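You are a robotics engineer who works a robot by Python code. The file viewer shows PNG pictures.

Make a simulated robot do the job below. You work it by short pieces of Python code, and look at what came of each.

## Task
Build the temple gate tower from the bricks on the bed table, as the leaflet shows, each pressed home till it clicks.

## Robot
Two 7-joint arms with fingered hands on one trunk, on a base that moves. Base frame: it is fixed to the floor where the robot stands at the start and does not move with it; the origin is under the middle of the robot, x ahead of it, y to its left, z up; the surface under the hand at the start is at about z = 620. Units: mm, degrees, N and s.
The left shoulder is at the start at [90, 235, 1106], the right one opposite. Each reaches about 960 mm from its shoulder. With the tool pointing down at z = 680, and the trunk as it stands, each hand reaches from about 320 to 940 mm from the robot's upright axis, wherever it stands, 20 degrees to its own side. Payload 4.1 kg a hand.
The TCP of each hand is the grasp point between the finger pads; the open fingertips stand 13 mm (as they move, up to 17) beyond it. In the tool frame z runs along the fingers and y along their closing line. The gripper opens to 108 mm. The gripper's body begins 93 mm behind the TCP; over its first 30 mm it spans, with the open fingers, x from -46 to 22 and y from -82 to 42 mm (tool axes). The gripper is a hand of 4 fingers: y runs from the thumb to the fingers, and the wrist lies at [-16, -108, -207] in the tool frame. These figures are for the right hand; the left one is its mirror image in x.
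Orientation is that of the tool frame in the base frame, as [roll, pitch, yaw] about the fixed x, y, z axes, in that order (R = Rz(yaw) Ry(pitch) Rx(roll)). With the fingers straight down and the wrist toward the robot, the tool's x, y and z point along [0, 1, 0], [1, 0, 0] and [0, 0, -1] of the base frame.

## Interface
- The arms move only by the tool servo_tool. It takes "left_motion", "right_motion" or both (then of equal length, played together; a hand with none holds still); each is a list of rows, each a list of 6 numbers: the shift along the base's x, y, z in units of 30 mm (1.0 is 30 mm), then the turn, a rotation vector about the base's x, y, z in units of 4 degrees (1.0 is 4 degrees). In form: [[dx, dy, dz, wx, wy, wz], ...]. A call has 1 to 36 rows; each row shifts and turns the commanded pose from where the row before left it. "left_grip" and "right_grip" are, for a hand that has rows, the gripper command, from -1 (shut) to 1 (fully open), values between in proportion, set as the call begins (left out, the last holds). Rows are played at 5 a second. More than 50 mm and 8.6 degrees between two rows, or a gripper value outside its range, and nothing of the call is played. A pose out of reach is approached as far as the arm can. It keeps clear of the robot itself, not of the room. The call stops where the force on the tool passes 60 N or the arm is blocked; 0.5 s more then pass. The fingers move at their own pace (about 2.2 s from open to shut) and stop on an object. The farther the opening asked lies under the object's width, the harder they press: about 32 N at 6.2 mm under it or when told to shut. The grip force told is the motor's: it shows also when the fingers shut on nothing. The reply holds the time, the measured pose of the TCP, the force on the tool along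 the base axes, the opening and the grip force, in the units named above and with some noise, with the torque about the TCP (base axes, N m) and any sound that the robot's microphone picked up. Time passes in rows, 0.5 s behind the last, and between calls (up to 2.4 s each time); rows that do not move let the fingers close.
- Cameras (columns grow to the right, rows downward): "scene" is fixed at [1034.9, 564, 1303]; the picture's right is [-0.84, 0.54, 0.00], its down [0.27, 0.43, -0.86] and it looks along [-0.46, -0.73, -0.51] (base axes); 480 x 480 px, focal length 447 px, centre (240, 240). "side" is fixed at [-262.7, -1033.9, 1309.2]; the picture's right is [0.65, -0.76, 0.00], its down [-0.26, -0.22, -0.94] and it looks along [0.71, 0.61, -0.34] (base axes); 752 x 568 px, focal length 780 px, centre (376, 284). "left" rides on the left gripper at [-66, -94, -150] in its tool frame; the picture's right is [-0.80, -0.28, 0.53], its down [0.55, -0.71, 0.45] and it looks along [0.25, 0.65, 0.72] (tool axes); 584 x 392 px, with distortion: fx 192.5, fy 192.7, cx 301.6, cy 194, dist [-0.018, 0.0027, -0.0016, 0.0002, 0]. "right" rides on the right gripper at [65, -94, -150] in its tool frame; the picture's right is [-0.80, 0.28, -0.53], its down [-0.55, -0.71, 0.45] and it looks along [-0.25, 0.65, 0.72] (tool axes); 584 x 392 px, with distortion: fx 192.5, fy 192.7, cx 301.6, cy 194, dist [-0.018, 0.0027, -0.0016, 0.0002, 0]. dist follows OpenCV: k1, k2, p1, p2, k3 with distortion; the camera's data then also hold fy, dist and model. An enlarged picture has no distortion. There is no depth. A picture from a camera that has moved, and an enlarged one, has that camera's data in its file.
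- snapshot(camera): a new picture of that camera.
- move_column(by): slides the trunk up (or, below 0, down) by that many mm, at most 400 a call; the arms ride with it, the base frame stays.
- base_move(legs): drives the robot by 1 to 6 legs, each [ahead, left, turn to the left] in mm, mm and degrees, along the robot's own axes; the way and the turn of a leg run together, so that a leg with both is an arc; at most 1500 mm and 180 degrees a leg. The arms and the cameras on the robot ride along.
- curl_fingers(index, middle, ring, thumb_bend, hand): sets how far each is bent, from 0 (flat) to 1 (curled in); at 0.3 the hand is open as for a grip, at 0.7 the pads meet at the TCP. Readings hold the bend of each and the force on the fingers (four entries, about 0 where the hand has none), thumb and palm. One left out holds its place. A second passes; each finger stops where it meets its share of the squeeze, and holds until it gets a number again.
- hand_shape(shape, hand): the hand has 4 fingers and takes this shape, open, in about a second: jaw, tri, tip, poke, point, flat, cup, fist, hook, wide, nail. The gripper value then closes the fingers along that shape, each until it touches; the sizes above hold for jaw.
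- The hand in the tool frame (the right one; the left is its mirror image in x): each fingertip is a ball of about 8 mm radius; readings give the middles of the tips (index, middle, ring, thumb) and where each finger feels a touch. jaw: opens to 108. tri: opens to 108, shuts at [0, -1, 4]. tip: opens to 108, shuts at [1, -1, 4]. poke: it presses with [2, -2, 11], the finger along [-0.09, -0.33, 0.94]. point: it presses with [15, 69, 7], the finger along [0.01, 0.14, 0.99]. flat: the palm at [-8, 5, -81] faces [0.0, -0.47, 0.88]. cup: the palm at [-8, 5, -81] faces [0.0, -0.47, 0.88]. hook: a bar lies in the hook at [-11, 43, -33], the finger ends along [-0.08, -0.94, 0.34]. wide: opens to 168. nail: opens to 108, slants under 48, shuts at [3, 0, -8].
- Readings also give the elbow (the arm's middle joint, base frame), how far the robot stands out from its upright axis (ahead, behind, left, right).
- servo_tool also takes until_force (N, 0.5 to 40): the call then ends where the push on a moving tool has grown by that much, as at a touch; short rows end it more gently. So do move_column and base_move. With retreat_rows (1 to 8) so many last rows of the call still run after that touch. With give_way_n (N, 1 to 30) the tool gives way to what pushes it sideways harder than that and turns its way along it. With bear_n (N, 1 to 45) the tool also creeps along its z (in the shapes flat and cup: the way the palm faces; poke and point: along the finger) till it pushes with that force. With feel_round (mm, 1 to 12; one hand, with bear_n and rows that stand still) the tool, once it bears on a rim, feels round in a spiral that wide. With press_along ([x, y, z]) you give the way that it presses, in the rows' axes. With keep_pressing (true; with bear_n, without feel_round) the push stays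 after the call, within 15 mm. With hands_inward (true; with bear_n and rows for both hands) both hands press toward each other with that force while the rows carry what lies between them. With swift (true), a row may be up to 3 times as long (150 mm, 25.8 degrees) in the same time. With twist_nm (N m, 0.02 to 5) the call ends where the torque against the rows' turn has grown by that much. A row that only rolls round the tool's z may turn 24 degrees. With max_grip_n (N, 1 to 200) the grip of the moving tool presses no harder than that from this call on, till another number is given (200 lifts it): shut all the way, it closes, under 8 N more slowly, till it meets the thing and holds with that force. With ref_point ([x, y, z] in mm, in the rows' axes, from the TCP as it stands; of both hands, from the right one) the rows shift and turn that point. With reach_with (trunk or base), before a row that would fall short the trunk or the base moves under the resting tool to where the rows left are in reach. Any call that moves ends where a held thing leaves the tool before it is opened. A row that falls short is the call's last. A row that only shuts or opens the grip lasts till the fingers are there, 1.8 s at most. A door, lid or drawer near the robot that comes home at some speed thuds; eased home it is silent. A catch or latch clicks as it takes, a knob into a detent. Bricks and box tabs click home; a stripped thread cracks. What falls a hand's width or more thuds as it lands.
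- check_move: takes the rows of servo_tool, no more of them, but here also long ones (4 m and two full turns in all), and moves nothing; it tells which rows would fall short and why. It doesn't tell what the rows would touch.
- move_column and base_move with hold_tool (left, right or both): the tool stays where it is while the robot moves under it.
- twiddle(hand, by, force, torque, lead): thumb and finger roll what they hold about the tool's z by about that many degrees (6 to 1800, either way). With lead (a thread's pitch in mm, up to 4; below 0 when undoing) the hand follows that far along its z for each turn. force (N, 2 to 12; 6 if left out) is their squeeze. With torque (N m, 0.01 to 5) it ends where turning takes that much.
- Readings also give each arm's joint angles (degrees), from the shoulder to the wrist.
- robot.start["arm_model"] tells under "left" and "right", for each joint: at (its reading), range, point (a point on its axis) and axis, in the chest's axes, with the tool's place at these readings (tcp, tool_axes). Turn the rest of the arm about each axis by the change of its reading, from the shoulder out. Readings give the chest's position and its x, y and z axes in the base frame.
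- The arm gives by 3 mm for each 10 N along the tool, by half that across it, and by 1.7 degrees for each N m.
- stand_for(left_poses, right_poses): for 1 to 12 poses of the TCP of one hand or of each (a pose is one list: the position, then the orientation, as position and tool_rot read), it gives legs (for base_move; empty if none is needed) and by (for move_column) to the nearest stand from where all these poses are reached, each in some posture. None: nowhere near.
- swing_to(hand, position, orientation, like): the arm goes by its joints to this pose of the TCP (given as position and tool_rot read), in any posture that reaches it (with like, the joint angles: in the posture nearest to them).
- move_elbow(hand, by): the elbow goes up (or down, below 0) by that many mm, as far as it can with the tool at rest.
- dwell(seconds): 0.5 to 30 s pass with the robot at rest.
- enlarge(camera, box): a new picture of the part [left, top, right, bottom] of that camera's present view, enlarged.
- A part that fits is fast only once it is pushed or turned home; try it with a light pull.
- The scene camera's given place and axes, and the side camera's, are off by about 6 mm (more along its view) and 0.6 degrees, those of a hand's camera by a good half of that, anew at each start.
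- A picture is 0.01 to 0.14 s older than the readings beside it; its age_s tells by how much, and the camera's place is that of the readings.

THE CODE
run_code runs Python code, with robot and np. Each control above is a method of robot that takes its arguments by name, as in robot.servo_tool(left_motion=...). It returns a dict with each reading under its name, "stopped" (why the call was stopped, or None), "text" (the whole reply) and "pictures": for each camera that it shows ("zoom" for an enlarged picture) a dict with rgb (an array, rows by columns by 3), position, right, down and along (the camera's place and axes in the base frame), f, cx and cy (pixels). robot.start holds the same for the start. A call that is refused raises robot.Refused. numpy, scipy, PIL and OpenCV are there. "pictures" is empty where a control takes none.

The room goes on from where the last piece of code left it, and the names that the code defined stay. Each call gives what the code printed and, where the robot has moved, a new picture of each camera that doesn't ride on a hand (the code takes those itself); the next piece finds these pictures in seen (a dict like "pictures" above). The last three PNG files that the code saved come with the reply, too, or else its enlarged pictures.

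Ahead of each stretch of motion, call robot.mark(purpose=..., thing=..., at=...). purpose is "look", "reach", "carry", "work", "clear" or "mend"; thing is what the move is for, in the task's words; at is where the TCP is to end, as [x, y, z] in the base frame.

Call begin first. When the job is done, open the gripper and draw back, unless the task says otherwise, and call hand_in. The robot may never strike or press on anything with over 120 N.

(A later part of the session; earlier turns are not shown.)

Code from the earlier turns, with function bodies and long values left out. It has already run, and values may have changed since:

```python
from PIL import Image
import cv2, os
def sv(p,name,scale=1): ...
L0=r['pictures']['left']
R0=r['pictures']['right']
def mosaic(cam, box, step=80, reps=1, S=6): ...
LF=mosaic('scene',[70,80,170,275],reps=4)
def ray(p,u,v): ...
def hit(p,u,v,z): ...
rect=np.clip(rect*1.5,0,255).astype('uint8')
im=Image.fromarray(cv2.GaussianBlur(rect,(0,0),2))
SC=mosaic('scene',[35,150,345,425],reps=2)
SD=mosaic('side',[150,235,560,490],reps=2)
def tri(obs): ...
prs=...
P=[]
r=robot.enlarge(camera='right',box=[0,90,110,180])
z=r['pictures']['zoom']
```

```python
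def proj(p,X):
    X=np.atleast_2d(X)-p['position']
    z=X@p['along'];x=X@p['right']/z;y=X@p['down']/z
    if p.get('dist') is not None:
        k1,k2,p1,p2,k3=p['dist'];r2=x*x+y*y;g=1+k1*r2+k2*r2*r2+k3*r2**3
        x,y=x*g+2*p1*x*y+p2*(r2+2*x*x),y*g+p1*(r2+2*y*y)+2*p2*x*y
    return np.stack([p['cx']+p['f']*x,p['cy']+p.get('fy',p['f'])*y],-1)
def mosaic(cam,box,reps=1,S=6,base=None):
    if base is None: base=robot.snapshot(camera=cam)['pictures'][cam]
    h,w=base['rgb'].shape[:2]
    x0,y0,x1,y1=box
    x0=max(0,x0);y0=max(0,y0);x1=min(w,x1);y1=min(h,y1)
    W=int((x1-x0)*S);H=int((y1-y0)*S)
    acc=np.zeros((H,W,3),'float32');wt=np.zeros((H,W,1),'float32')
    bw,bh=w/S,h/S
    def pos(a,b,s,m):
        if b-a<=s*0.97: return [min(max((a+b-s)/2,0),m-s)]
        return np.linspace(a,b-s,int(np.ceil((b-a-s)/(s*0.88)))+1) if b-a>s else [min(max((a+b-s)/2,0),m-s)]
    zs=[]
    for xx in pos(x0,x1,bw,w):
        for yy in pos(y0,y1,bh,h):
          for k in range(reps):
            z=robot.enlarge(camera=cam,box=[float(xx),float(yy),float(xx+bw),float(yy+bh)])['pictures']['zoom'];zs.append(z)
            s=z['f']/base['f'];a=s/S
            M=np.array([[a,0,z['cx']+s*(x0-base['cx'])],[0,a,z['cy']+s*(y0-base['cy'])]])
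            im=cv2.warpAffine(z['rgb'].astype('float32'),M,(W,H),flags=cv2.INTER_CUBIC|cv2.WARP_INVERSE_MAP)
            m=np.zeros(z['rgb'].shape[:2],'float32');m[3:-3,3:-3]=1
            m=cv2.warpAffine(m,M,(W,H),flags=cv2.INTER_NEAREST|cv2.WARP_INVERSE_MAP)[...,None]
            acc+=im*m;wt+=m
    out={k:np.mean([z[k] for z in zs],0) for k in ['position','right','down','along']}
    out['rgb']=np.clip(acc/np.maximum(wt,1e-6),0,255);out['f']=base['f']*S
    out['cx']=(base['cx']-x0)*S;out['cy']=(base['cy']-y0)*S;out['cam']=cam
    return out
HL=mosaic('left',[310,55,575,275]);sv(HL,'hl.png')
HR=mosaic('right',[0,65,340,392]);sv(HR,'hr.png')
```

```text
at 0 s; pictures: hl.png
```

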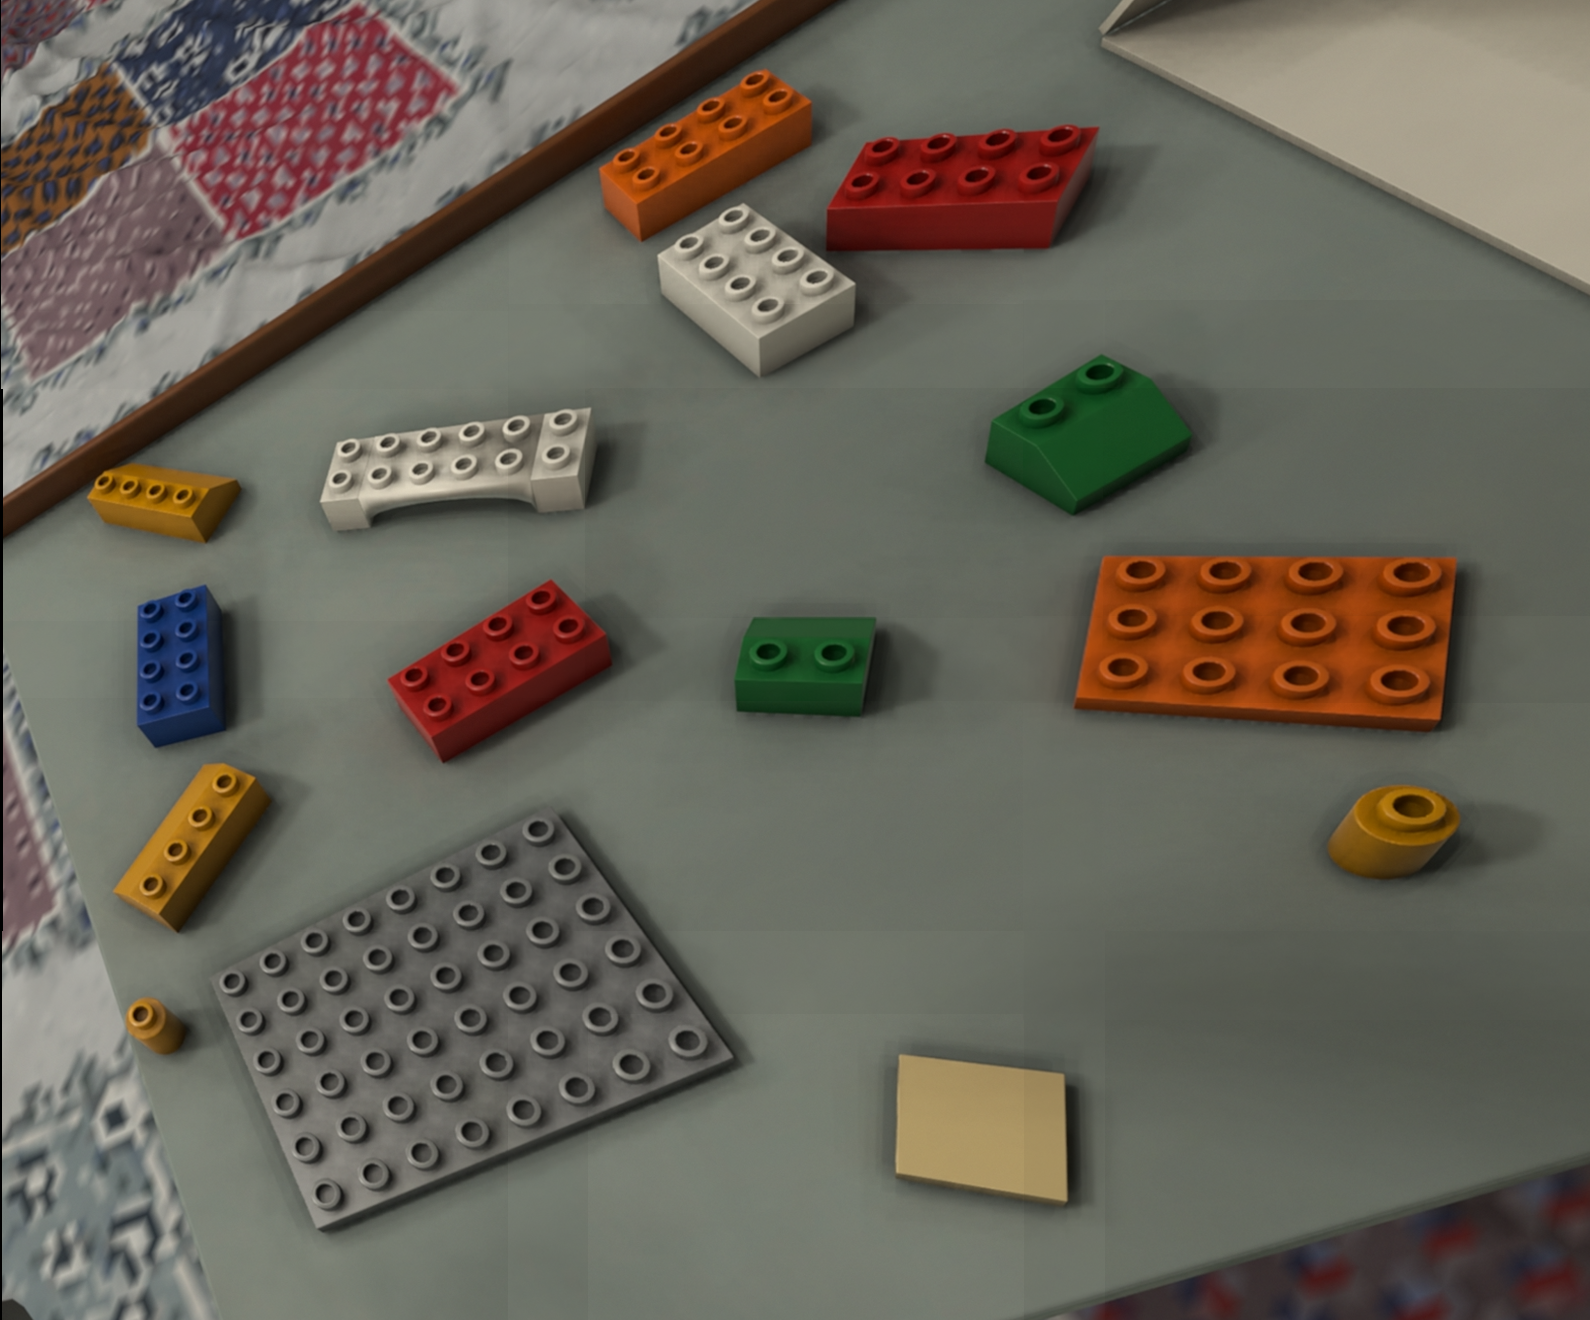

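View /workdir/runs/start0/hr.png

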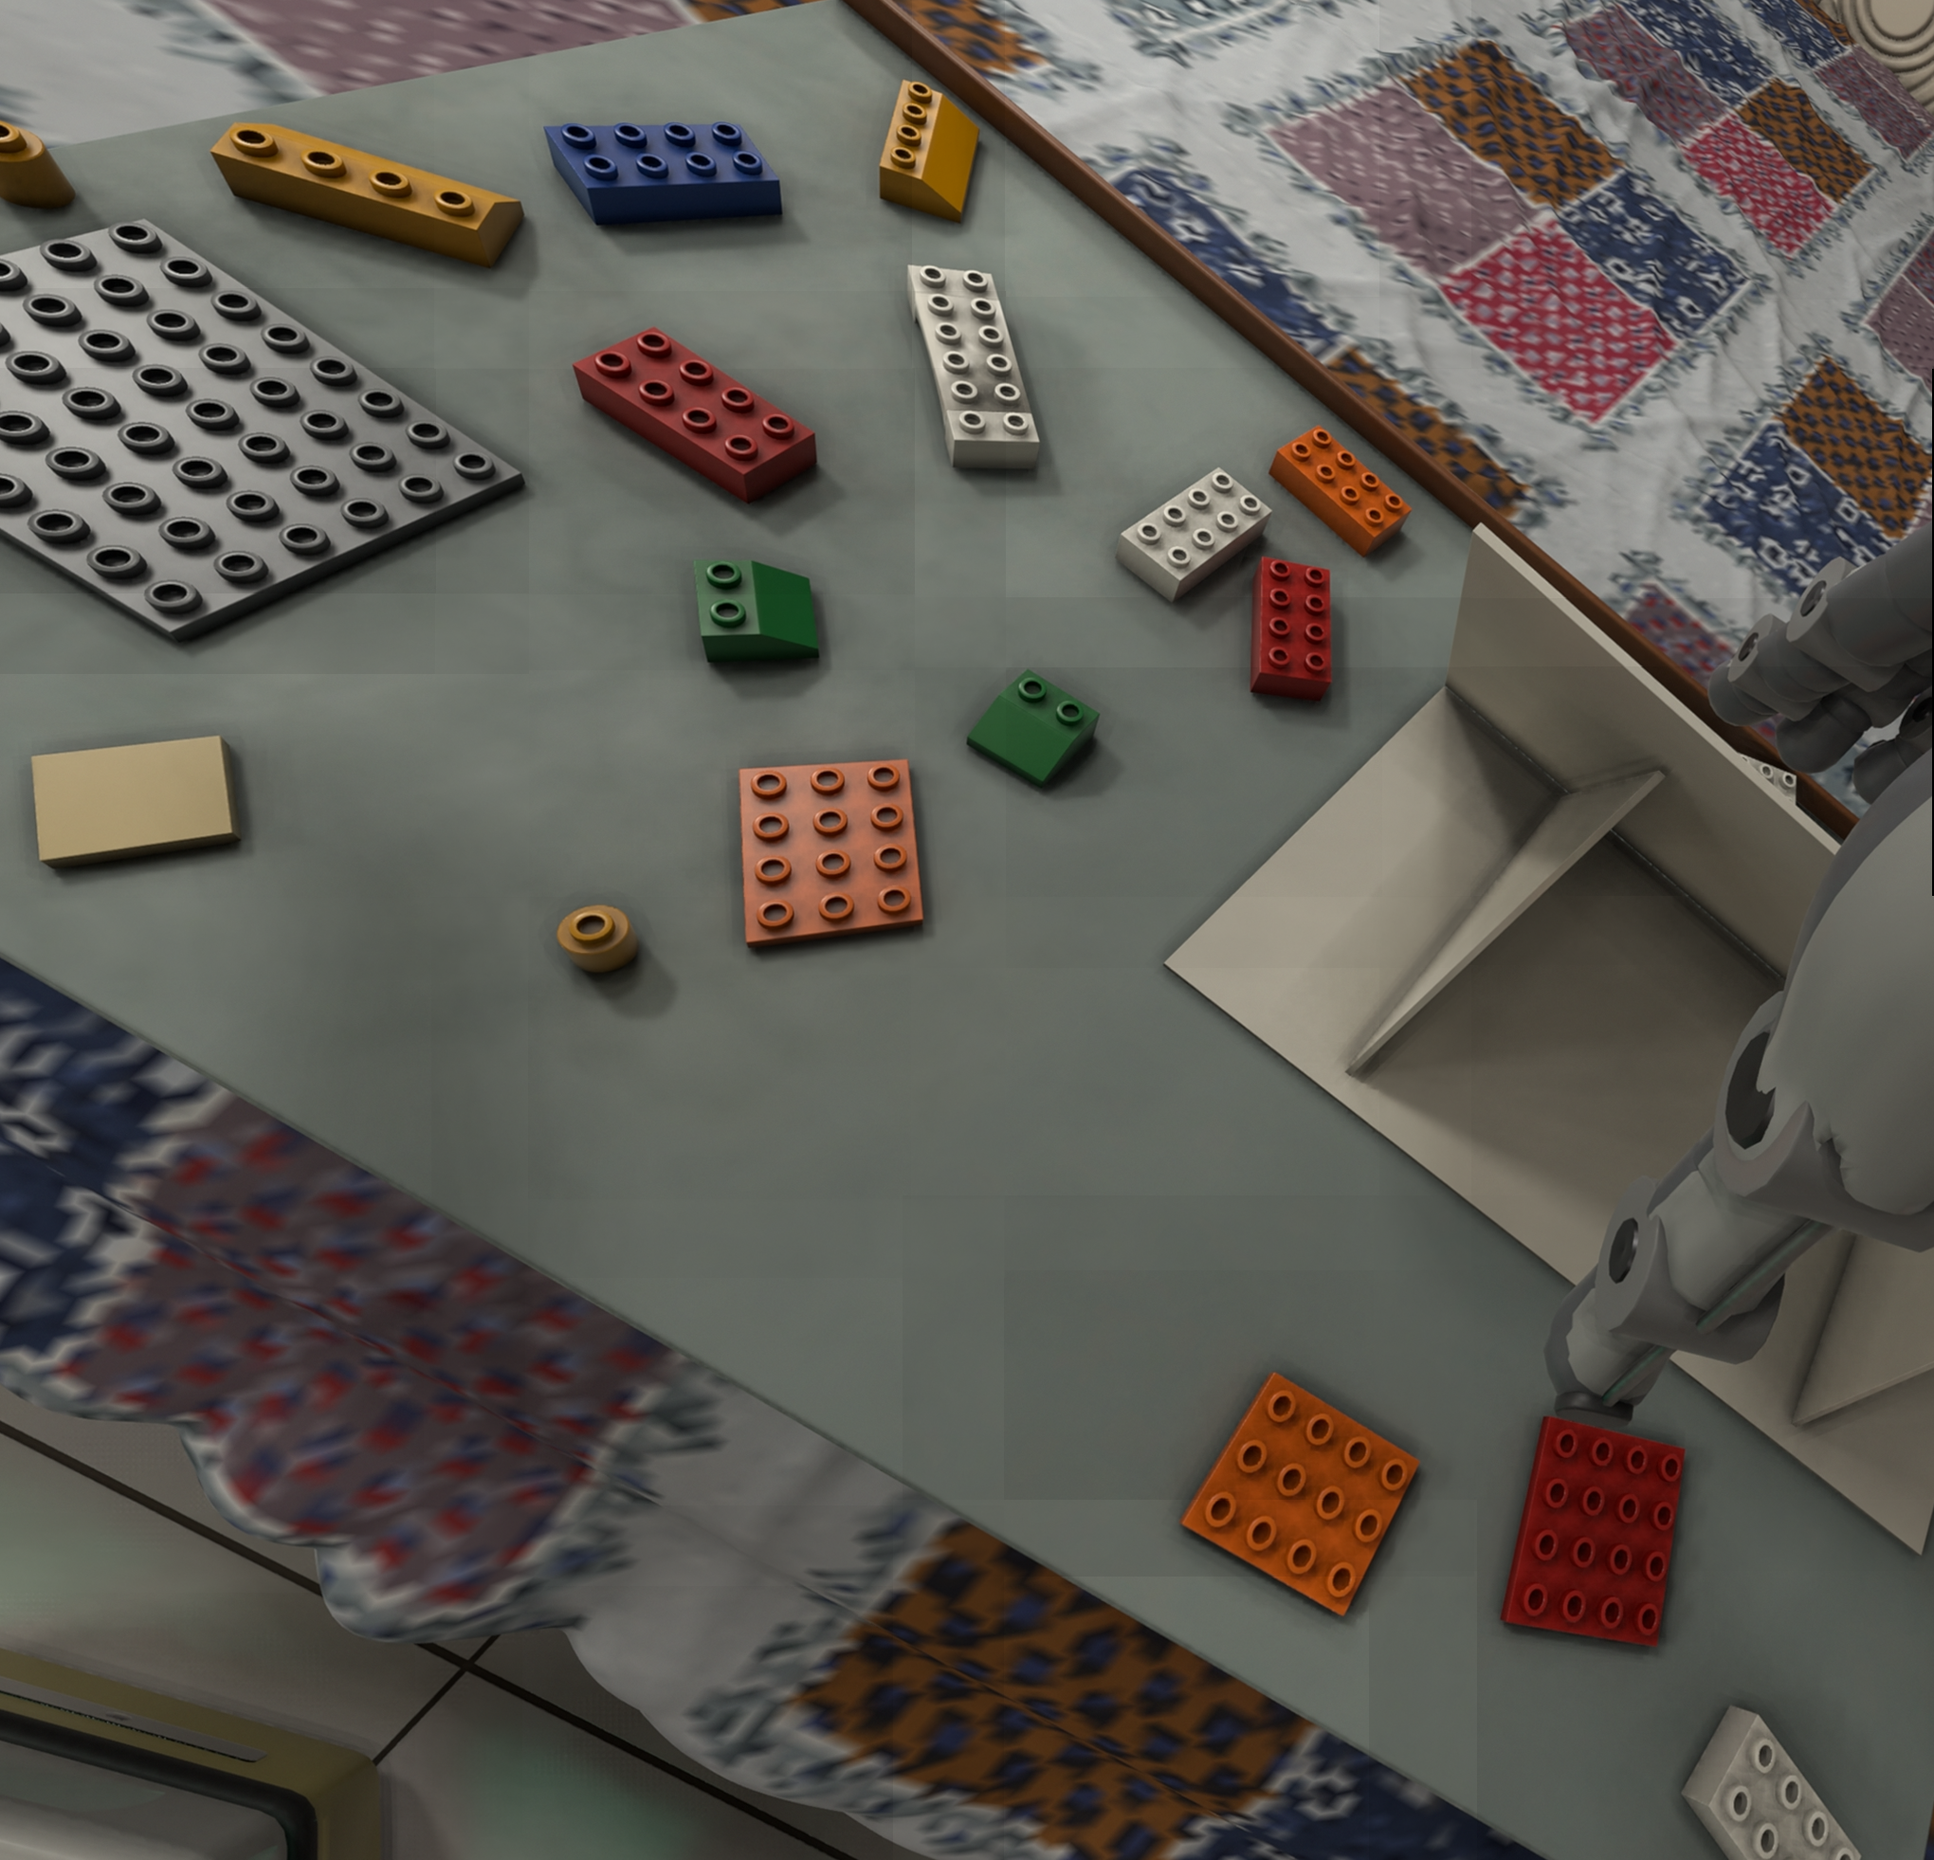

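```python
from scipy.optimize import least_squares, minimize
from scipy.spatial.transform import Rotation as Rot
from scipy.ndimage import map_coordinates, gaussian_filter
PIT=16.0;HB=19.2;HP=6.4;HS=4.0
# kind: nu,nv,h,type
PARTS=dict(base=(8,6,HP,'b'),tile=(2,2,HP,'t'),whA=(4,2,HB,'b'),whB=(4,2,HB,'b'),redA=(4,2,HB,'b'),redB=(4,2,HB,'b'),archA=(6,2,HB,'b'),archB=(6,2,HB,'b'),
 r1=(1,1,HB,'r'),r2=(1,1,HB,'r'),r3=(1,1,HB,'r'),r4=(1,1,HB,'r'),orA=(4,3,HP,'b'),orB=(4,3,HP,'b'),yelA=(4,2,HB,'s'),yelB=(4,2,HB,'s'),blue=(4,2,HB,'b'),redP=(4,4,HP,'b'),grA=(2,2,HB,'s'),grB=(2,2,HB,'s'),orBr=(4,2,HB,'b'))
def studs(n,hs=None):
    # slopes: studs on the +v row, slope falls toward -v
    nu,nv,h,t=PARTS[n]
    if t=='t': return np.array([[a*15.9,b*15.9,h] for a in(-1,1) for b in(-1,1)])
    vs=[(j-(nv-1)/2)*PIT for j in range(nv)] if t!='s' else [PIT/2]
    return np.array([[(i-(nu-1)/2)*PIT,v,h+(HS if hs is None else hs)] for i in range(nu) for v in vs])
def Rz(a): a=np.radians(a);return np.array([[np.cos(a),-np.sin(a),0],[np.sin(a),np.cos(a),0],[0,0,1]])
def world(pose,L): return L@Rz(pose[3]).T+np.array(pose[:3])
cSC=dict(base=[(1485,917),(1258,1000),(1459,1247),(1703,1146)],whA=[(493,828),(643,790),(655,815),(505,855)],whB=[(877,110),(909,108),(913,144),(880,146)],
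redA=[(977,961),(1026,942),(1102,1036),(1053,1055)],redB=[(580,674),(618,684),(528,758),(488,747)],archA=[(713,943),(765,949),(673,1137),(618,1130)],archB=[(85,466),(123,451),(234,517),(195,534)],
orA=[(1100,638),(1186,650),(1148,725),(1059,712)],orB=[(988,315),(1054,300),(1099,342),(1033,359)],redP=[(806,250),(889,221),(951,252),(866,283)],yelA=[(1177,1229),(1337,1298)],yelB=[(573,1334),(443,1474)],
blue=[(811,1308),(1002,1289),(1005,1337),(812,1357)],grA=[(1116,803),(1103,833)],grB=[(876,683),(896,705)],orBr=[(276,807),(328,796),(346,880),(293,893)],r1=[(1535,1286)],r2=[(1299,633)],r3=[(115,345)],r4=[(158,262)],tile=[(1481,781),(1576,787),(1574,842),(1478,836)])
slopeTo=dict(yelA=(1220,1340),yelB=(470,1400),grA=(1060,850),grB=(940,720))
Z0=761.
POSE={}
for n,c in cSC.items():
    nu,nv,h,t=PARTS[n];zz=Z0+studs(n)[0,2]
    W=np.array([hit(SC,*q,zz) for q in c]);m=W.mean(0)
    if len(c)==4:
        e1=W[1]-W[0]+W[2]-W[3];e2=W[3]-W[0]+W[2]-W[1];e=e1 if np.linalg.norm(e1)>np.linalg.norm(e2) else e2
        yaw=np.degrees(np.arctan2(e[1],e[0]))%180
    elif len(c)==2:
        e=W[1]-W[0];yaw=np.degrees(np.arctan2(e[1],e[0]))
        v=Rz(yaw)[:,1]
        if (hit(SC,*slopeTo[n],Z0+12)-m)@v>0: yaw+=180;v=-v
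        m=m-8*v
    else: yaw=0
    POSE[n]=np.array([m[0],m[1],Z0,yaw]);print(n,POSE[n])
def adj(p,d):
    q=dict(p);R=Rot.from_rotvec(np.radians(d[3:6])).as_matrix()
    q['position']=p['position']+d[:3]
    B=np.stack([p['right'],p['down'],p['along']],1);U,_,Vt=np.linalg.svd(B);B=R@U@Vt
    q['right'],q['down'],q['along']=B.T
    return q
for nm,p in [('SD',SD),('HL',HL),('HR',HR)]:
    print(nm,{n:proj(p,world(POSE[n],studs(n))).mean(0).round() for n in ['base','orA','blue','whB','r2']})
```

```text
base [652.27  98.31 761.    84.83]
whA [ 834.81 -142.52  761.    172.98]
whB [ 477.06 -629.6   761.     65.58]
redA [750.59  14.84 761.    87.91]
redB [ 818.47 -205.07  761.     31.75]
archA [843.18 -24.29 761.    48.3 ]
archB [ 894.25 -439.76  761.    106.47]
orA [ 632.94 -134.88  761.     42.89]
orB [ 516.29 -402.7   761.     84.81]
redP [ 541.62 -519.55  761.     11.09]
yelA [761.71 142.29 761.   116.99]
yelB [939.22  71.38 761.    30.98]
blue [840.61 107.98 761.   155.1 ]
grA [693.4  -56.5  761.    44.99]
grB [ 708.63 -155.18  761.    269.01]
orBr [ 910.24 -177.23  761.     80.17]
r1 [698.02 184.46 761.     0.  ]
r2 [ 573.46 -110.61  761.      0.  ]
r3 [ 877.77 -583.51  761.      0.  ]
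r4 [ 840.39 -662.64  761.      0.  ]
tile [556.17   1.74 761.   141.27]
SD {'base': array([565., 348.]), 'orA': array([1033.,  548.]), 'blue': array([955., 166.]), 'whB': array([2229., 1339.]), 'r2': array([826., 546.])}
HL {'base': array([ 504., 1004.]), 'orA': array([1397.,  588.]), 'blue': array([200., 638.]), 'whB': array([16487., -3927.]), 'r2': array([1592.,  777.])}
HR {'base': array([192., 482.]), 'orA': array([929., 940.]), 'blue': array([728., 184.]), 'whB': array([1993., 2025.]), 'r2': array([ 686., 1046.])}
at 0 s; pictures: none, as the robot has not moved
```

```python
cSD=dict(base=[(449,340),(610,290),(451,226),(291,271)],whB=[(1596,959),(1646,946),(1747,1033),(1695,1048)],redP=[(1451,780),(1598,820),(1528,890),(1378,848)],orB=[(1122,705),(1232,757),(1157,792),(1048,738)],
orA=[(768,407),(854,406),(848,456),(761,457)],blue=[(702,143),(803,128),(816,138),(714,152)],redA=[(704,227),(732,217),(810,243),(782,253)],archA=[(950,171),(986,169),(1002,230),(964,232)],whA=[(1114,274),(1201,246),(1228,256),(1142,285)],redB=[(1251,287),(1291,289),(1275,333),(1234,331)],r1=[(402,181)],r2=[(645,426)],tile=[(376,395),(460,391),(461,423),(377,427)],yelA=[(518,167),(621,175)],grB=[(983,345),(1013,355)])
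cSD={n:[(a/.8,b/.8) for a,b in c] for n,c in cSD.items()}
cHL=dict(base=[(539,829),(687,1041),(326,1194),(232,982)],orA=[(1141,571),(1412,573),(1401,682),(1123,668)],blue=[(150,609),(186,599),(186,692),(150,702)],redA=[(413,677),(541,597),(568,626),(437,706)],archA=[(347,448),(564,419),(556,454),(340,479)],whA=[(689,242),(734,215),(817,277),(767,305)],redB=[(884,147),(1061,134),(1039,174),(862,182)],orBr=[(625,158),(755,80),(778,97),(646,175)],r1=[(140,1014)],r2=[(1412,806)],tile=[(900,1054),(1065,1074),(1067,1200),(896,1172)],yelA=[(224,782),(151,885)],yelB=[(104,482),(183,495)],grA=[(768,652),(834,653)],grB=[(1042,407),(1100,372)])
cHR=dict(base=[(133,237),(480,469),(175,602)],orA=[(778,793),(895,786),(906,910),(785,925)],blue=[(583,135),(736,132),(757,163),(608,167)],redA=[(620,367),(662,346),(788,429),(751,451)],archA=[(944,278),(988,283),(1029,428),(985,426)],whA=[(1164,540),(1238,486),(1267,510),(1195,563)],redB=[(1296,576),(1333,583),(1333,670),(1296,664)],orBr=[(1318,456),(1338,442),(1413,508),(1393,523)],r2=[(599,937)],tile=[(33,767),(223,746),(235,844),(41,872)],yelA=[(255,140),(460,202)],yelB=[(932,92),(914,157)],grA=[(732,580),(737,620)],grB=[(1046,696),(1084,720)],orB=[(1298,1424),(1413,1493),(1360,1600),(1236,1530)],redP=[(1588,1463),(1694,1486),(1670,1640),(1556,1620)])
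k=2040/1960;cHR={n:[(a*k,b*k) for a,b in c] for n,c in cHR.items()}
VW=dict(SC=SC,SD=SD,HL=HL,HR=HR)
obs=[]
from scipy.optimize import linear_sum_assignment
for vn,cc in [('SC',cSC),('SD',cSD),('HL',cHL),('HR',cHR)]:
    for n,c in cc.items():
        S=studs(n);nu,nv=PARTS[n][:2]
        idx=[i for i in range(len(S)) if abs(S[i,0])>=abs(S[:,0]).max()-.1 and abs(S[i,1])>=abs(S[:,1]).max()-.1]
        pr=proj(VW[vn],world(POSE[n],S[idx]));c=np.array(c,float)
        if len(c)==len(idx): pr=pr-pr.mean(0)+c.mean(0)
        a,b=linear_sum_assignment(np.linalg.norm(c[:,None]-pr[None],axis=2)**2)
        for i,j in zip(a,b): obs.append((vn,n,idx[j],c[i]))
names=list(PARTS)
def unpack(x):
    cams={vn:adj(VW[vn],x[6*i:6*i+6]) for i,vn in enumerate(VW)}
    z0,hs,hb,hp,sc=x[24:29]
    ps={n:np.array([x[29+3*i],x[30+3*i],z0,x[31+3*i]]) for i,n in enumerate(names)}
    return cams,ps,(z0,hs,hb,hp,sc)
def res(x,obs,sig=1.0):
    cams,ps,(z0,hs,hb,hp,sc)=unpack(x);r=[]
    for vn,n,i,c in obs:
        L=studs(n)[i].copy();L[:2]*=sc;L[2]=(hb if PARTS[n][2]>10 else hp)+(0 if n=='tile' else hs)
        r+=list((proj(cams[vn],world(ps[n],L))[0]-c)/sig)
    for i,vn in enumerate(VW):
        s=(5,.4) if vn in('SC','SD') else (2.5,.25)
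        r+=list(x[6*i:6*i+3]/s[0])+list(x[6*i+3:6*i+6]/s[1])
    r+=[(hs-4)/1,(hb-19.2)/1,(hp-6.4)/1,(sc-1)/.02]
    r+=[x[31+3*names.index(n)] for n in['r1','r2','r3','r4']]
    return np.array(r)
x0=np.r_[np.zeros(24),Z0,4,19.2,6.4,1,np.concatenate([POSE[n][[0,1,3]] for n in names])]
s=least_squares(res,x0,args=(obs,),loss='soft_l1');xBA=s.x
print(xBA[:24].reshape(4,6),xBA[24:29]*[1,1,1,1,16]);r=res(xBA,obs)[:2*len(obs)].reshape(-1,2);print(r.std(),abs(r).max())
CAM,POSE,_=unpack(xBA)
for n in names: print(n,POSE[n])
```

```text
[[ 0.29  2.08  0.23  0.41 -0.7  -0.47]
 [ 0.52 -0.51 -2.24  0.43 -0.01  0.02]
 [ 0.35 -1.33  0.27  0.03  0.04  0.03]
 [-0.56  0.87  0.19 -0.33 -0.27  0.03]] [761.62   3.59  19.38   6.22  16.04]
0.6817954219307458 2.742961770459715
base [660.98 114.28 761.62  84.99]
tile [567.28  21.47 761.62 139.68]
whA [ 838.72 -125.29  761.62  172.82]
whB [ 490.68 -583.97  761.62   65.28]
redA [756.73  30.74 761.62  87.95]
redB [ 822.33 -185.22  761.62   30.58]
archA [847.52  -9.4  761.62  47.32]
archB [ 895.23 -415.56  761.62  106.15]
r1 [706.23 198.31 761.62   0.  ]
r2 [584.17 -87.18 761.62  -0.  ]
r3 [ 878.26 -554.1   761.62    0.  ]
r4 [ 841.35 -629.07  761.62    0.  ]
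orA [ 641.31 -113.19  761.62   41.93]
orB [ 527.59 -369.78  761.62   84.55]
yelA [768.64 155.61 761.62 116.49]
yelB [942.73  82.43 761.62  29.86]
blue [845.67 120.28 761.62 154.48]
redP [ 551.95 -483.21  761.62    9.29]
grA [700.69 -37.88 761.62  44.71]
grB [ 714.97 -134.51  761.62  268.39]
orBr [ 912.48 -160.49  761.62   79.88]
at 0 s; pictures: none, as the robot has not moved
```

```python
DC={'scene':xBA[0:6].copy(),'side':xBA[6:12].copy()}
ZT=761.6;HS=3.6
LFa=adj(LF,DC['scene']);SCa=CAM['SC'];SDa=CAM['SD'];HRa=CAM['HR']
print('bottom near',hit(SCa,412,682,ZT+2),'bottom far',hit(SCa,272,232,ZT+2),'foot near',hit(SCa,923,573,ZT+2), hit(SDa,1078/.8,514/.8,ZT+2),'foot far',hit(HRa,1947*k,1573*k,ZT+2))
print('top near',tri([(LFa,543,337),(HRa,1497*k,535*k)]))
sd=adj(robot.start['pictures']['side'],DC['side'])
print('top far',tri([(LFa,299,65),(sd,613,244)]))
print('table corners',hit(sd,164,298,ZT),hit(sd,531,499,ZT),hit(sd,713,378,ZT))
sc=adj(robot.start['pictures']['scene'],DC['scene'])
print(hit(sc,375,350,ZT),hit(sc,97,464,ZT))
print('rim',hit(SCa,330,1640,ZT),hit(SCa,18,270,ZT))
a=mosaic('scene',[295,150,400,260]);sv(a,'a.png',1.3)
b=mosaic('scene',[135,20,225,115]);sv(b,'b.png',1.3)
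c=mosaic('left',[210,130,350,320]);sv(c,'c.png')
```

```text
bottom near [ 848.84 -264.    763.6 ] bottom far [ 778.7  -681.38  763.6 ] foot near [ 661.51 -228.25  763.6 ] [ 662.12 -228.02  763.6 ] foot far [ 592.69 -642.69  763.6 ]
top near (array([ 701.31, -235.34, 1026.06]), [np.float64(0.5856906197172428), np.float64(0.5856906197173926)])
top far (array([ 632.12, -648.14, 1026.62]), [np.float64(0.08073035393573769), np.float64(0.08073035393600671)])
table corners [558.61 236.67 761.6 ] [ 441.78 -661.75  761.6 ] [ 899.59 -714.92  761.6 ]
[555.13 233.9  761.6 ] [1005.14  177.44  761.6 ]
rim [994.3  112.61 761.6 ] [ 890.23 -710.02  761.6 ]
at 0 s; pictures: a.png, b.png, c.png
```

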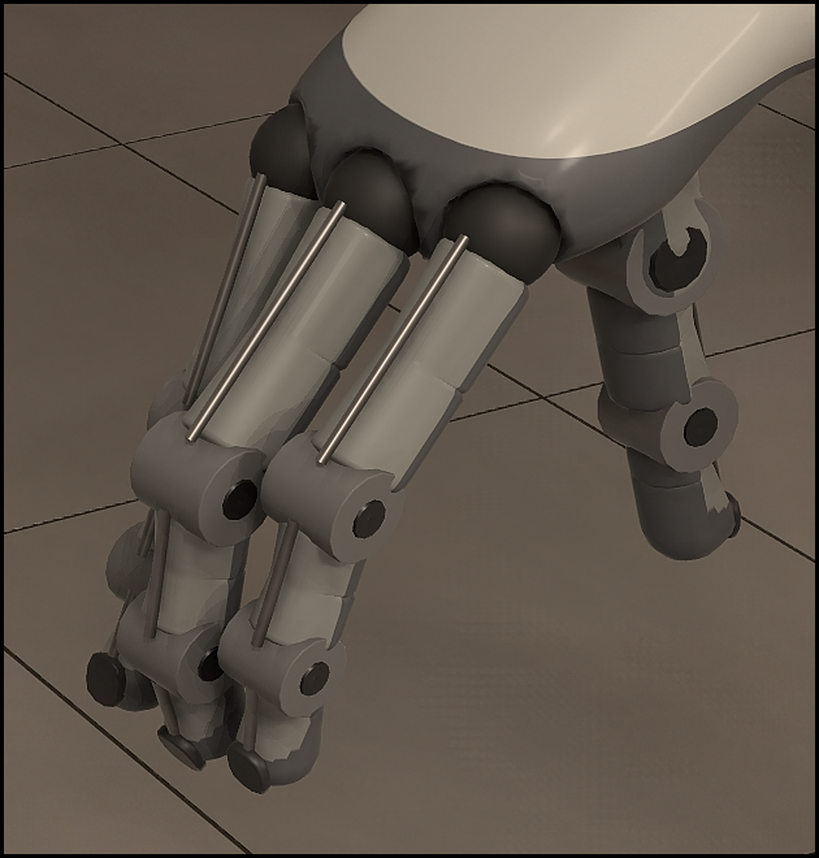

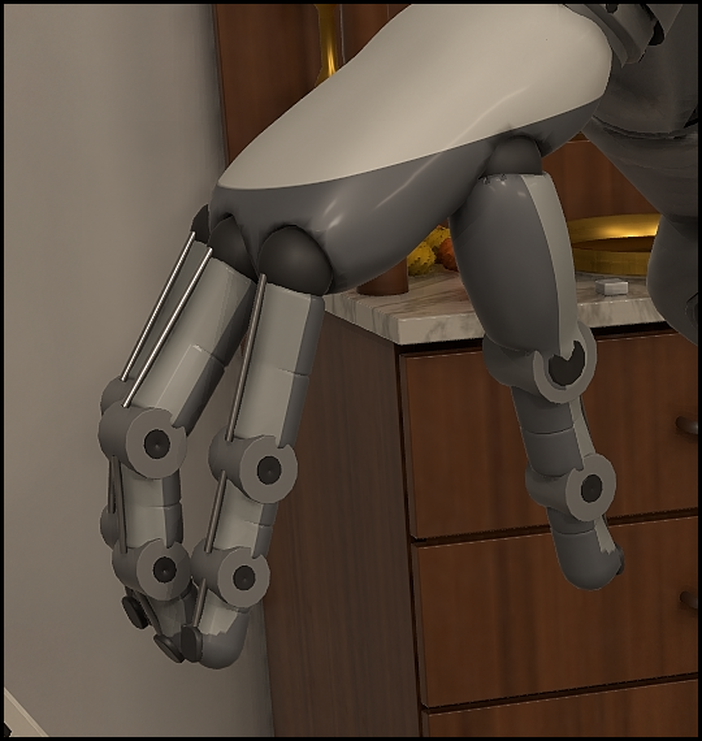

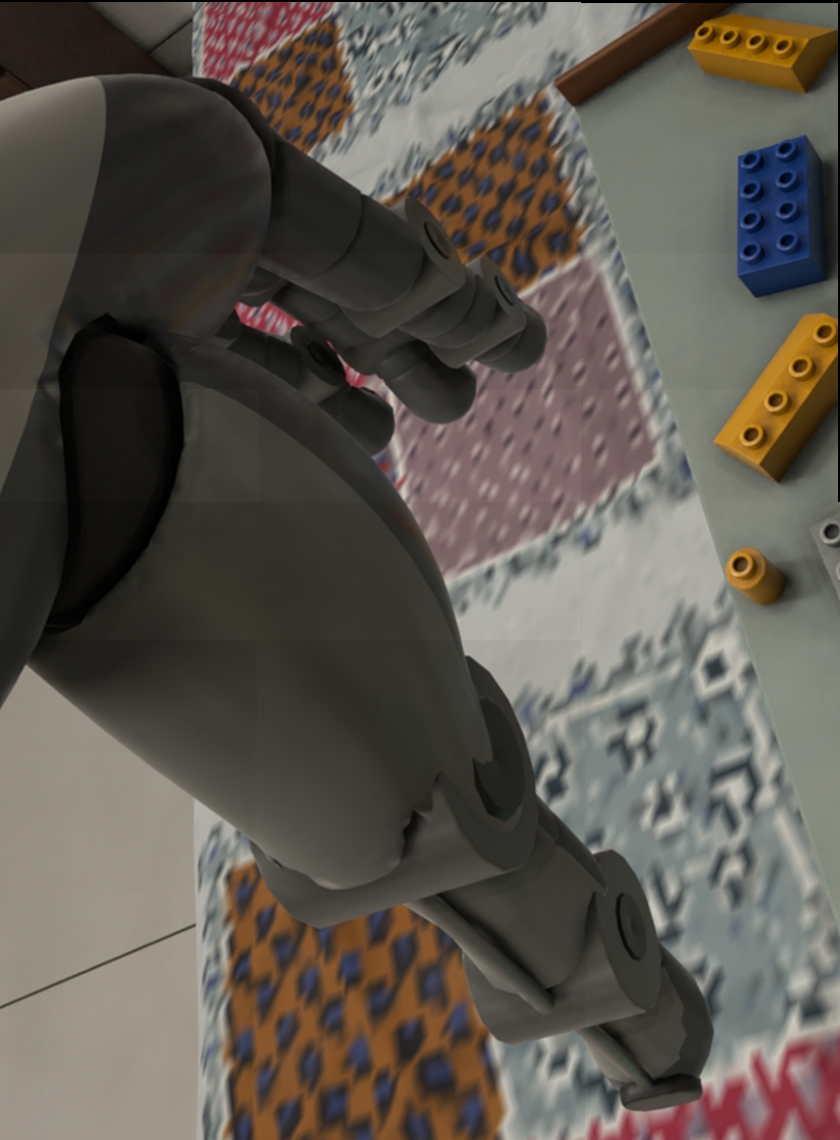

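```python
a=mosaic('side',[0,270,330,568],S=3);sv(a,'a.png')
SDlow=adj(a,DC['side'])
b=mosaic('scene',[280,230,480,480],S=4);sv(b,'b.png')
SClow=adj(b,DC['scene'])
def Rtool(phi):
    c,s=np.cos(np.radians(phi)),np.sin(np.radians(phi))
    return np.array([[-s,c,0],[c,s,0],[0,0,-1.]])
def rpy(R): return Rot.from_matrix(R).as_euler('xyz',degrees=True)
def P6(p,phi): return [float(v) for v in list(p)+list(rpy(Rtool(phi)))]
print(P6([0,0,0],0))
for nm,p,phi in [('archB',[895,-416,778],16),('archB',[895,-416,778],106),('r3',[878,-554,778],10),('r3',[878,-554,778],60),('r4',[841,-629,778],30),('whB',[491,-584,778],65)]:
    r=robot.stand_for(right_poses=[P6(p,phi)]);print(nm,phi,r['text'])
for nm,p,phi in [('redB',[822,-185,778],-59),('whA',[839,-125,778],-7),('orBr',[912,-160,778],-10),('yelB',[943,82,778],30),('orA',[641,-113,778],42)]:
    r=robot.stand_for(left_poses=[P6(p,phi)]);print(nm,phi,r['text'])
```

```text
[0.0, 0.0, 0.0, 180.0, 0.0, 90.0]
archB 16 legs: [[75.0, -150.0, 0.0], [0.0, 0.0, 15.0]]
by: -100.0
archB 106 legs: [[75.0, -300.0, 0.0], [0.0, 0.0, 60.0]]
by: -100.0
r3 10 legs: [[75.0, -225.0, 0.0], [0.0, 0.0, 15.0]]
by: 0.0
r3 60 legs: [[75.0, -300.0, 0.0], [0.0, 0.0, 30.0]]
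by: -100.0
r4 30 legs: [[75.0, -300.0, 0.0], [0.0, 0.0, 15.0]]
by: 0.0
whB 65 legs: [[0.0, -75.0, 0.0]]
by: 0.0
redB -59 legs: [[75.0, 0.0, 0.0], [0.0, 0.0, -30.0]]
by: 0.0
whA -7 legs: [[75.0, -75.0, 0.0], [0.0, 0.0, -15.0]]
by: 0.0
orBr -10 legs: [[75.0, -75.0, 0.0], [0.0, 0.0, -30.0]]
by: -100.0
yelB 30 legs: [[75.0, -75.0, 0.0], [0.0, 0.0, -30.0]]
by: 0.0
orA 42 legs: [[0.0, -75.0, 0.0]]
by: 0.0
at 0 s; pictures: scene, side, a.png, b.png
```

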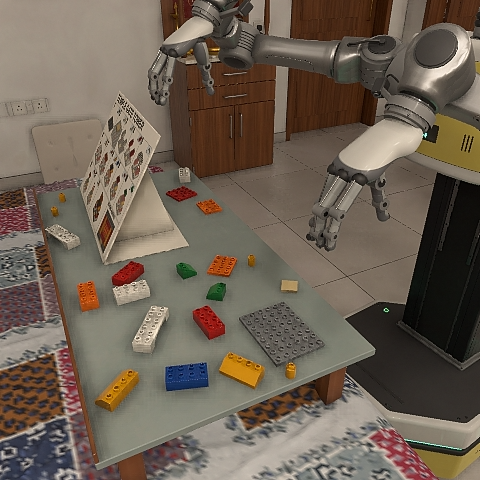

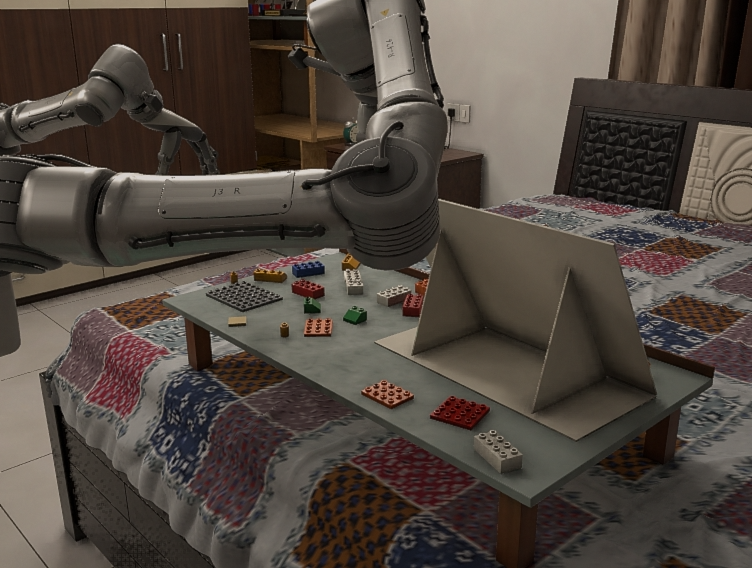

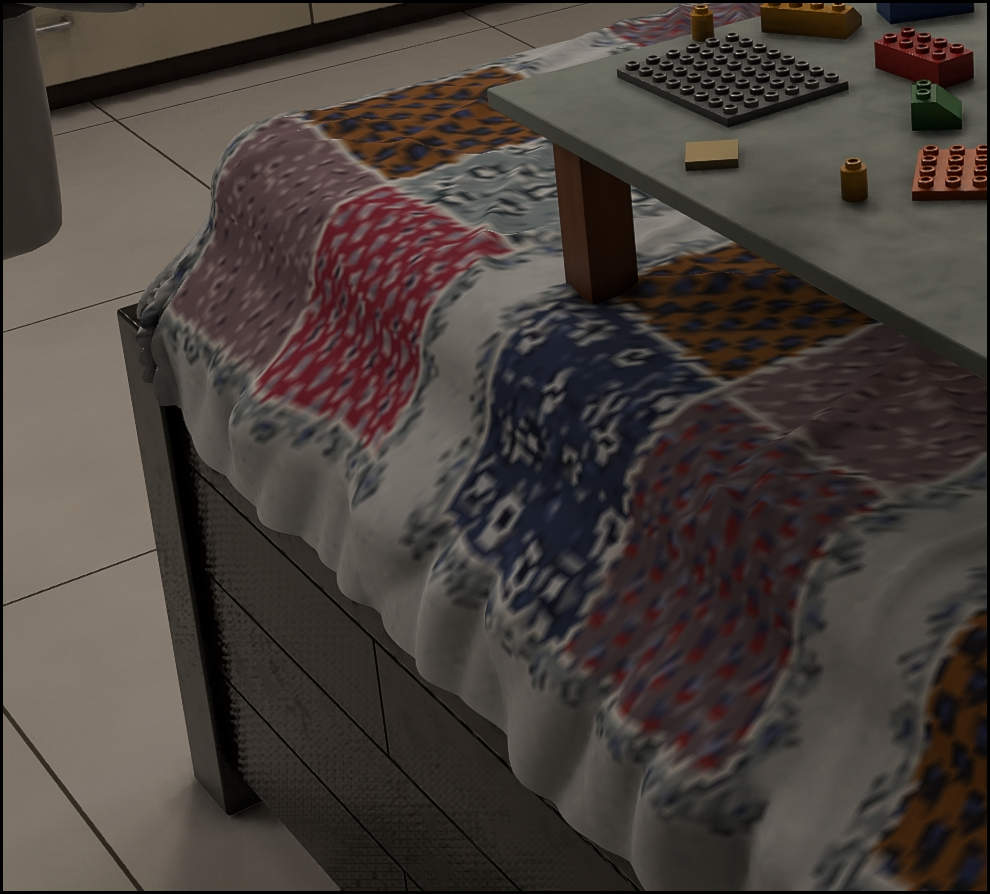

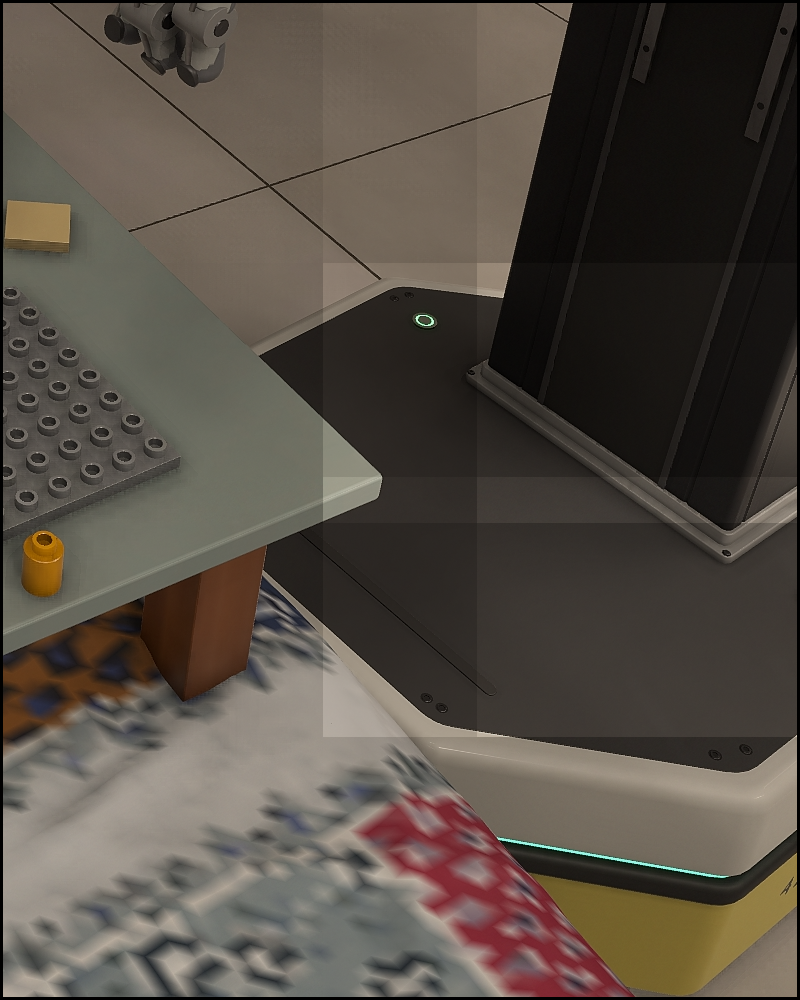

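```python
print('post',hit(SDlow,228,813,0),hit(SDlow,195,776,0),hit(SDlow,258,804,0))
print('panel floor',hit(SDlow,270,808,0),hit(SDlow,342,890,0))
for z in(400,450,500):
    print(z,'cloth R',[hit(adj(R0,xBA[18:24]),u/2,v/2,z)[:2] for u,v in [(30,610),(190,690),(330,725),(480,780)]],'\n   cloth L',[hit(adj(L0,xBA[12:18]),u/2,v/2,z)[:2] for u,v in [(540,760),(700,740),(900,705),(1100,660)]])
print('side cloth',[hit(SDlow,u,v,400)[:2] for u,v in[(180,420),(345,600),(520,785)]])
for z in(250,280,310):
    print(z,'base',[hit(SClow,u,v,z)[:2] for u,v in[(395,287),(440,722),(745,772),(725,560),(470,378)]],hit(HRa,375*k,1790*k,z-150)[:2])
AM=robot.start['arm_model']
def chest(r): return np.array(r['chest position']),np.array(r['chest axes']).T
def fk(hand,q,cp,cR):
    m=AM[hand];R=np.eye(3);t=np.zeros(3);pts=[];Rs=[]
    for i in range(7):
        p=R@np.array(m['point'][i])+t;a=R@np.array(m['axis'][i]);pts.append(p)
        Ri=Rot.from_rotvec(a/np.linalg.norm(a)*np.radians(q[i]-m['at'][i])).as_matrix()
        R=Ri@R;t=Ri@(t-p)+p;Rs.append((cR@R,cR@t+cp))
    tcp=R@np.array(m['tcp'])+t;Rt=R@np.array(m['tool_axes']).T
    return cR@tcp+cp,cR@Rt,np.array(pts)@cR.T+cp,Rs
cp,cR=chest(robot.start)
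for h in('left','right'):
    tcp,Rt,pts,_=fk(h,robot.start[h+'_joint angles'],cp,cR);print(tcp,robot.start[h+'_position']);print(pts);print(np.linalg.norm(pts[3]-pts[1]),np.linalg.norm(pts[5]-pts[3]),(pts[4:]-tcp)@Rt)
```

```text
post [498.58 664.31   0.  ] [505.98 733.95   0.  ] [521.92 655.63   0.  ]
panel floor [525.85 642.68   0.  ] [508.62 500.67   0.  ]
400 cloth R [array([411.13,  51.25]), array([ 390.95, -153.3 ]), array([ 403.22, -335.86]), array([ 398.72, -589.09])] 
   cloth L [array([503.9 , 759.31]), array([455.75, 441.96]), array([419.69, 156.57]), array([399.43, -58.94])]
450 cloth R [array([416.77,  33.56]), array([ 397.8 , -158.67]), array([ 409.34, -330.24]), array([ 405.11, -568.22])] 
   cloth L [array([503.95, 716.15]), array([459.03, 420.07]), array([425.38, 153.8 ]), array([406.48, -47.26])]
500 cloth R [array([422.41,  15.88]), array([ 404.65, -164.04]), array([ 415.45, -324.61]), array([ 411.49, -547.34])] 
   cloth L [array([504.  , 672.99]), array([462.31, 398.17]), array([431.08, 151.03]), array([413.53, -35.59])]
side cloth [array([493.38, 624.9 ]), array([437.59, 295.15]), array([395.76,  32.7 ])]
250 base [array([ -96.41, -242.68]), array([243.16, 104.18]), array([102.74, 244.7 ]), array([-54.15, 124.  ]), array([ -55.35, -121.34])] [ 279.14 -113.74]
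280 base [array([ -64.18, -219.64]), array([265.72, 117.33]), array([129.3 , 253.85]), array([-23.12, 136.59]), array([ -24.29, -101.76])] [ 285.13 -117.15]
310 base [array([ -31.95, -196.61]), array([288.28, 130.49]), array([155.86, 263.01]), array([  7.91, 149.18]), array([  6.78, -82.17])] [ 291.12 -120.57]
[594.68 181.45 997.33] [597.9, 180.2, 994.5]
[[  70.6   165.6  1093.42]
 [  90.55  235.39 1105.87]
 [ 167.58  320.03 1096.81]
 [ 370.47  497.51 1083.5 ]
 [ 412.27  399.53 1111.99]
 [ 485.7   197.56 1203.83]
 [ 518.95  197.51 1160.01]]
384.13403316484323 343.11304034224736 [[ 218.2  -181.9  -115.25]
 [  16.22 -108.24 -206.89]
 [  16.14  -75.15 -162.95]]
[ 595.09 -309.12 1081.97] [598.5, -308.7, 1079.0]
[[  70.6  -165.7  1093.46]
 [  90.15 -235.71 1105.14]
 [ 148.1  -334.79 1106.52]
 [ 305.78 -552.84 1127.38]
 [ 387.53 -512.73 1189.54]
 [ 486.29 -325.43 1288.58]
 [ 519.52 -325.4  1244.76]]
384.1374889251196 332.0960435054266 [[-203.33 -207.54 -108.15]
 [ -16.18 -108.23 -206.93]
 [ -16.19  -75.12 -163.01]]
at 0 s; pictures: none, as the robot has not moved
```

```python
from PIL import ImageDraw
def draw_arm(p,r,name):
    im=Image.fromarray(p['rgb'].astype('uint8'));d=ImageDraw.Draw(im)
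    cp,cR=chest(r)
    for h in('left','right'):
        tcp,Rt,pts,_=fk(h,r[h+'_joint angles'],cp,cR)
        cam=tcp+Rt@np.array([65 if h=='right' else -66,-94,-150])
        for X,rad in[(pts[1],60),(pts[3],60),(pts[4],50),(pts[5],60),(pts[6],45),(cam,20),(tcp,5)]:
            u,v=proj(p,X)[0];s=rad*p['f']/((X-p['position'])@p['along']);d.ellipse([u-s,v-s,u+s,v+s],outline=(0,255,0))
    im.save(name)
a=adj(mosaic('scene',[130,0,480,260],S=3),DC['scene']);draw_arm(a,robot.start,'a.png')
b=adj(mosaic('side',[0,0,480,290],S=2.5),DC['side']);draw_arm(b,robot.start,'b.png')
```

```text
at 0 s; pictures: a.png, b.png
```

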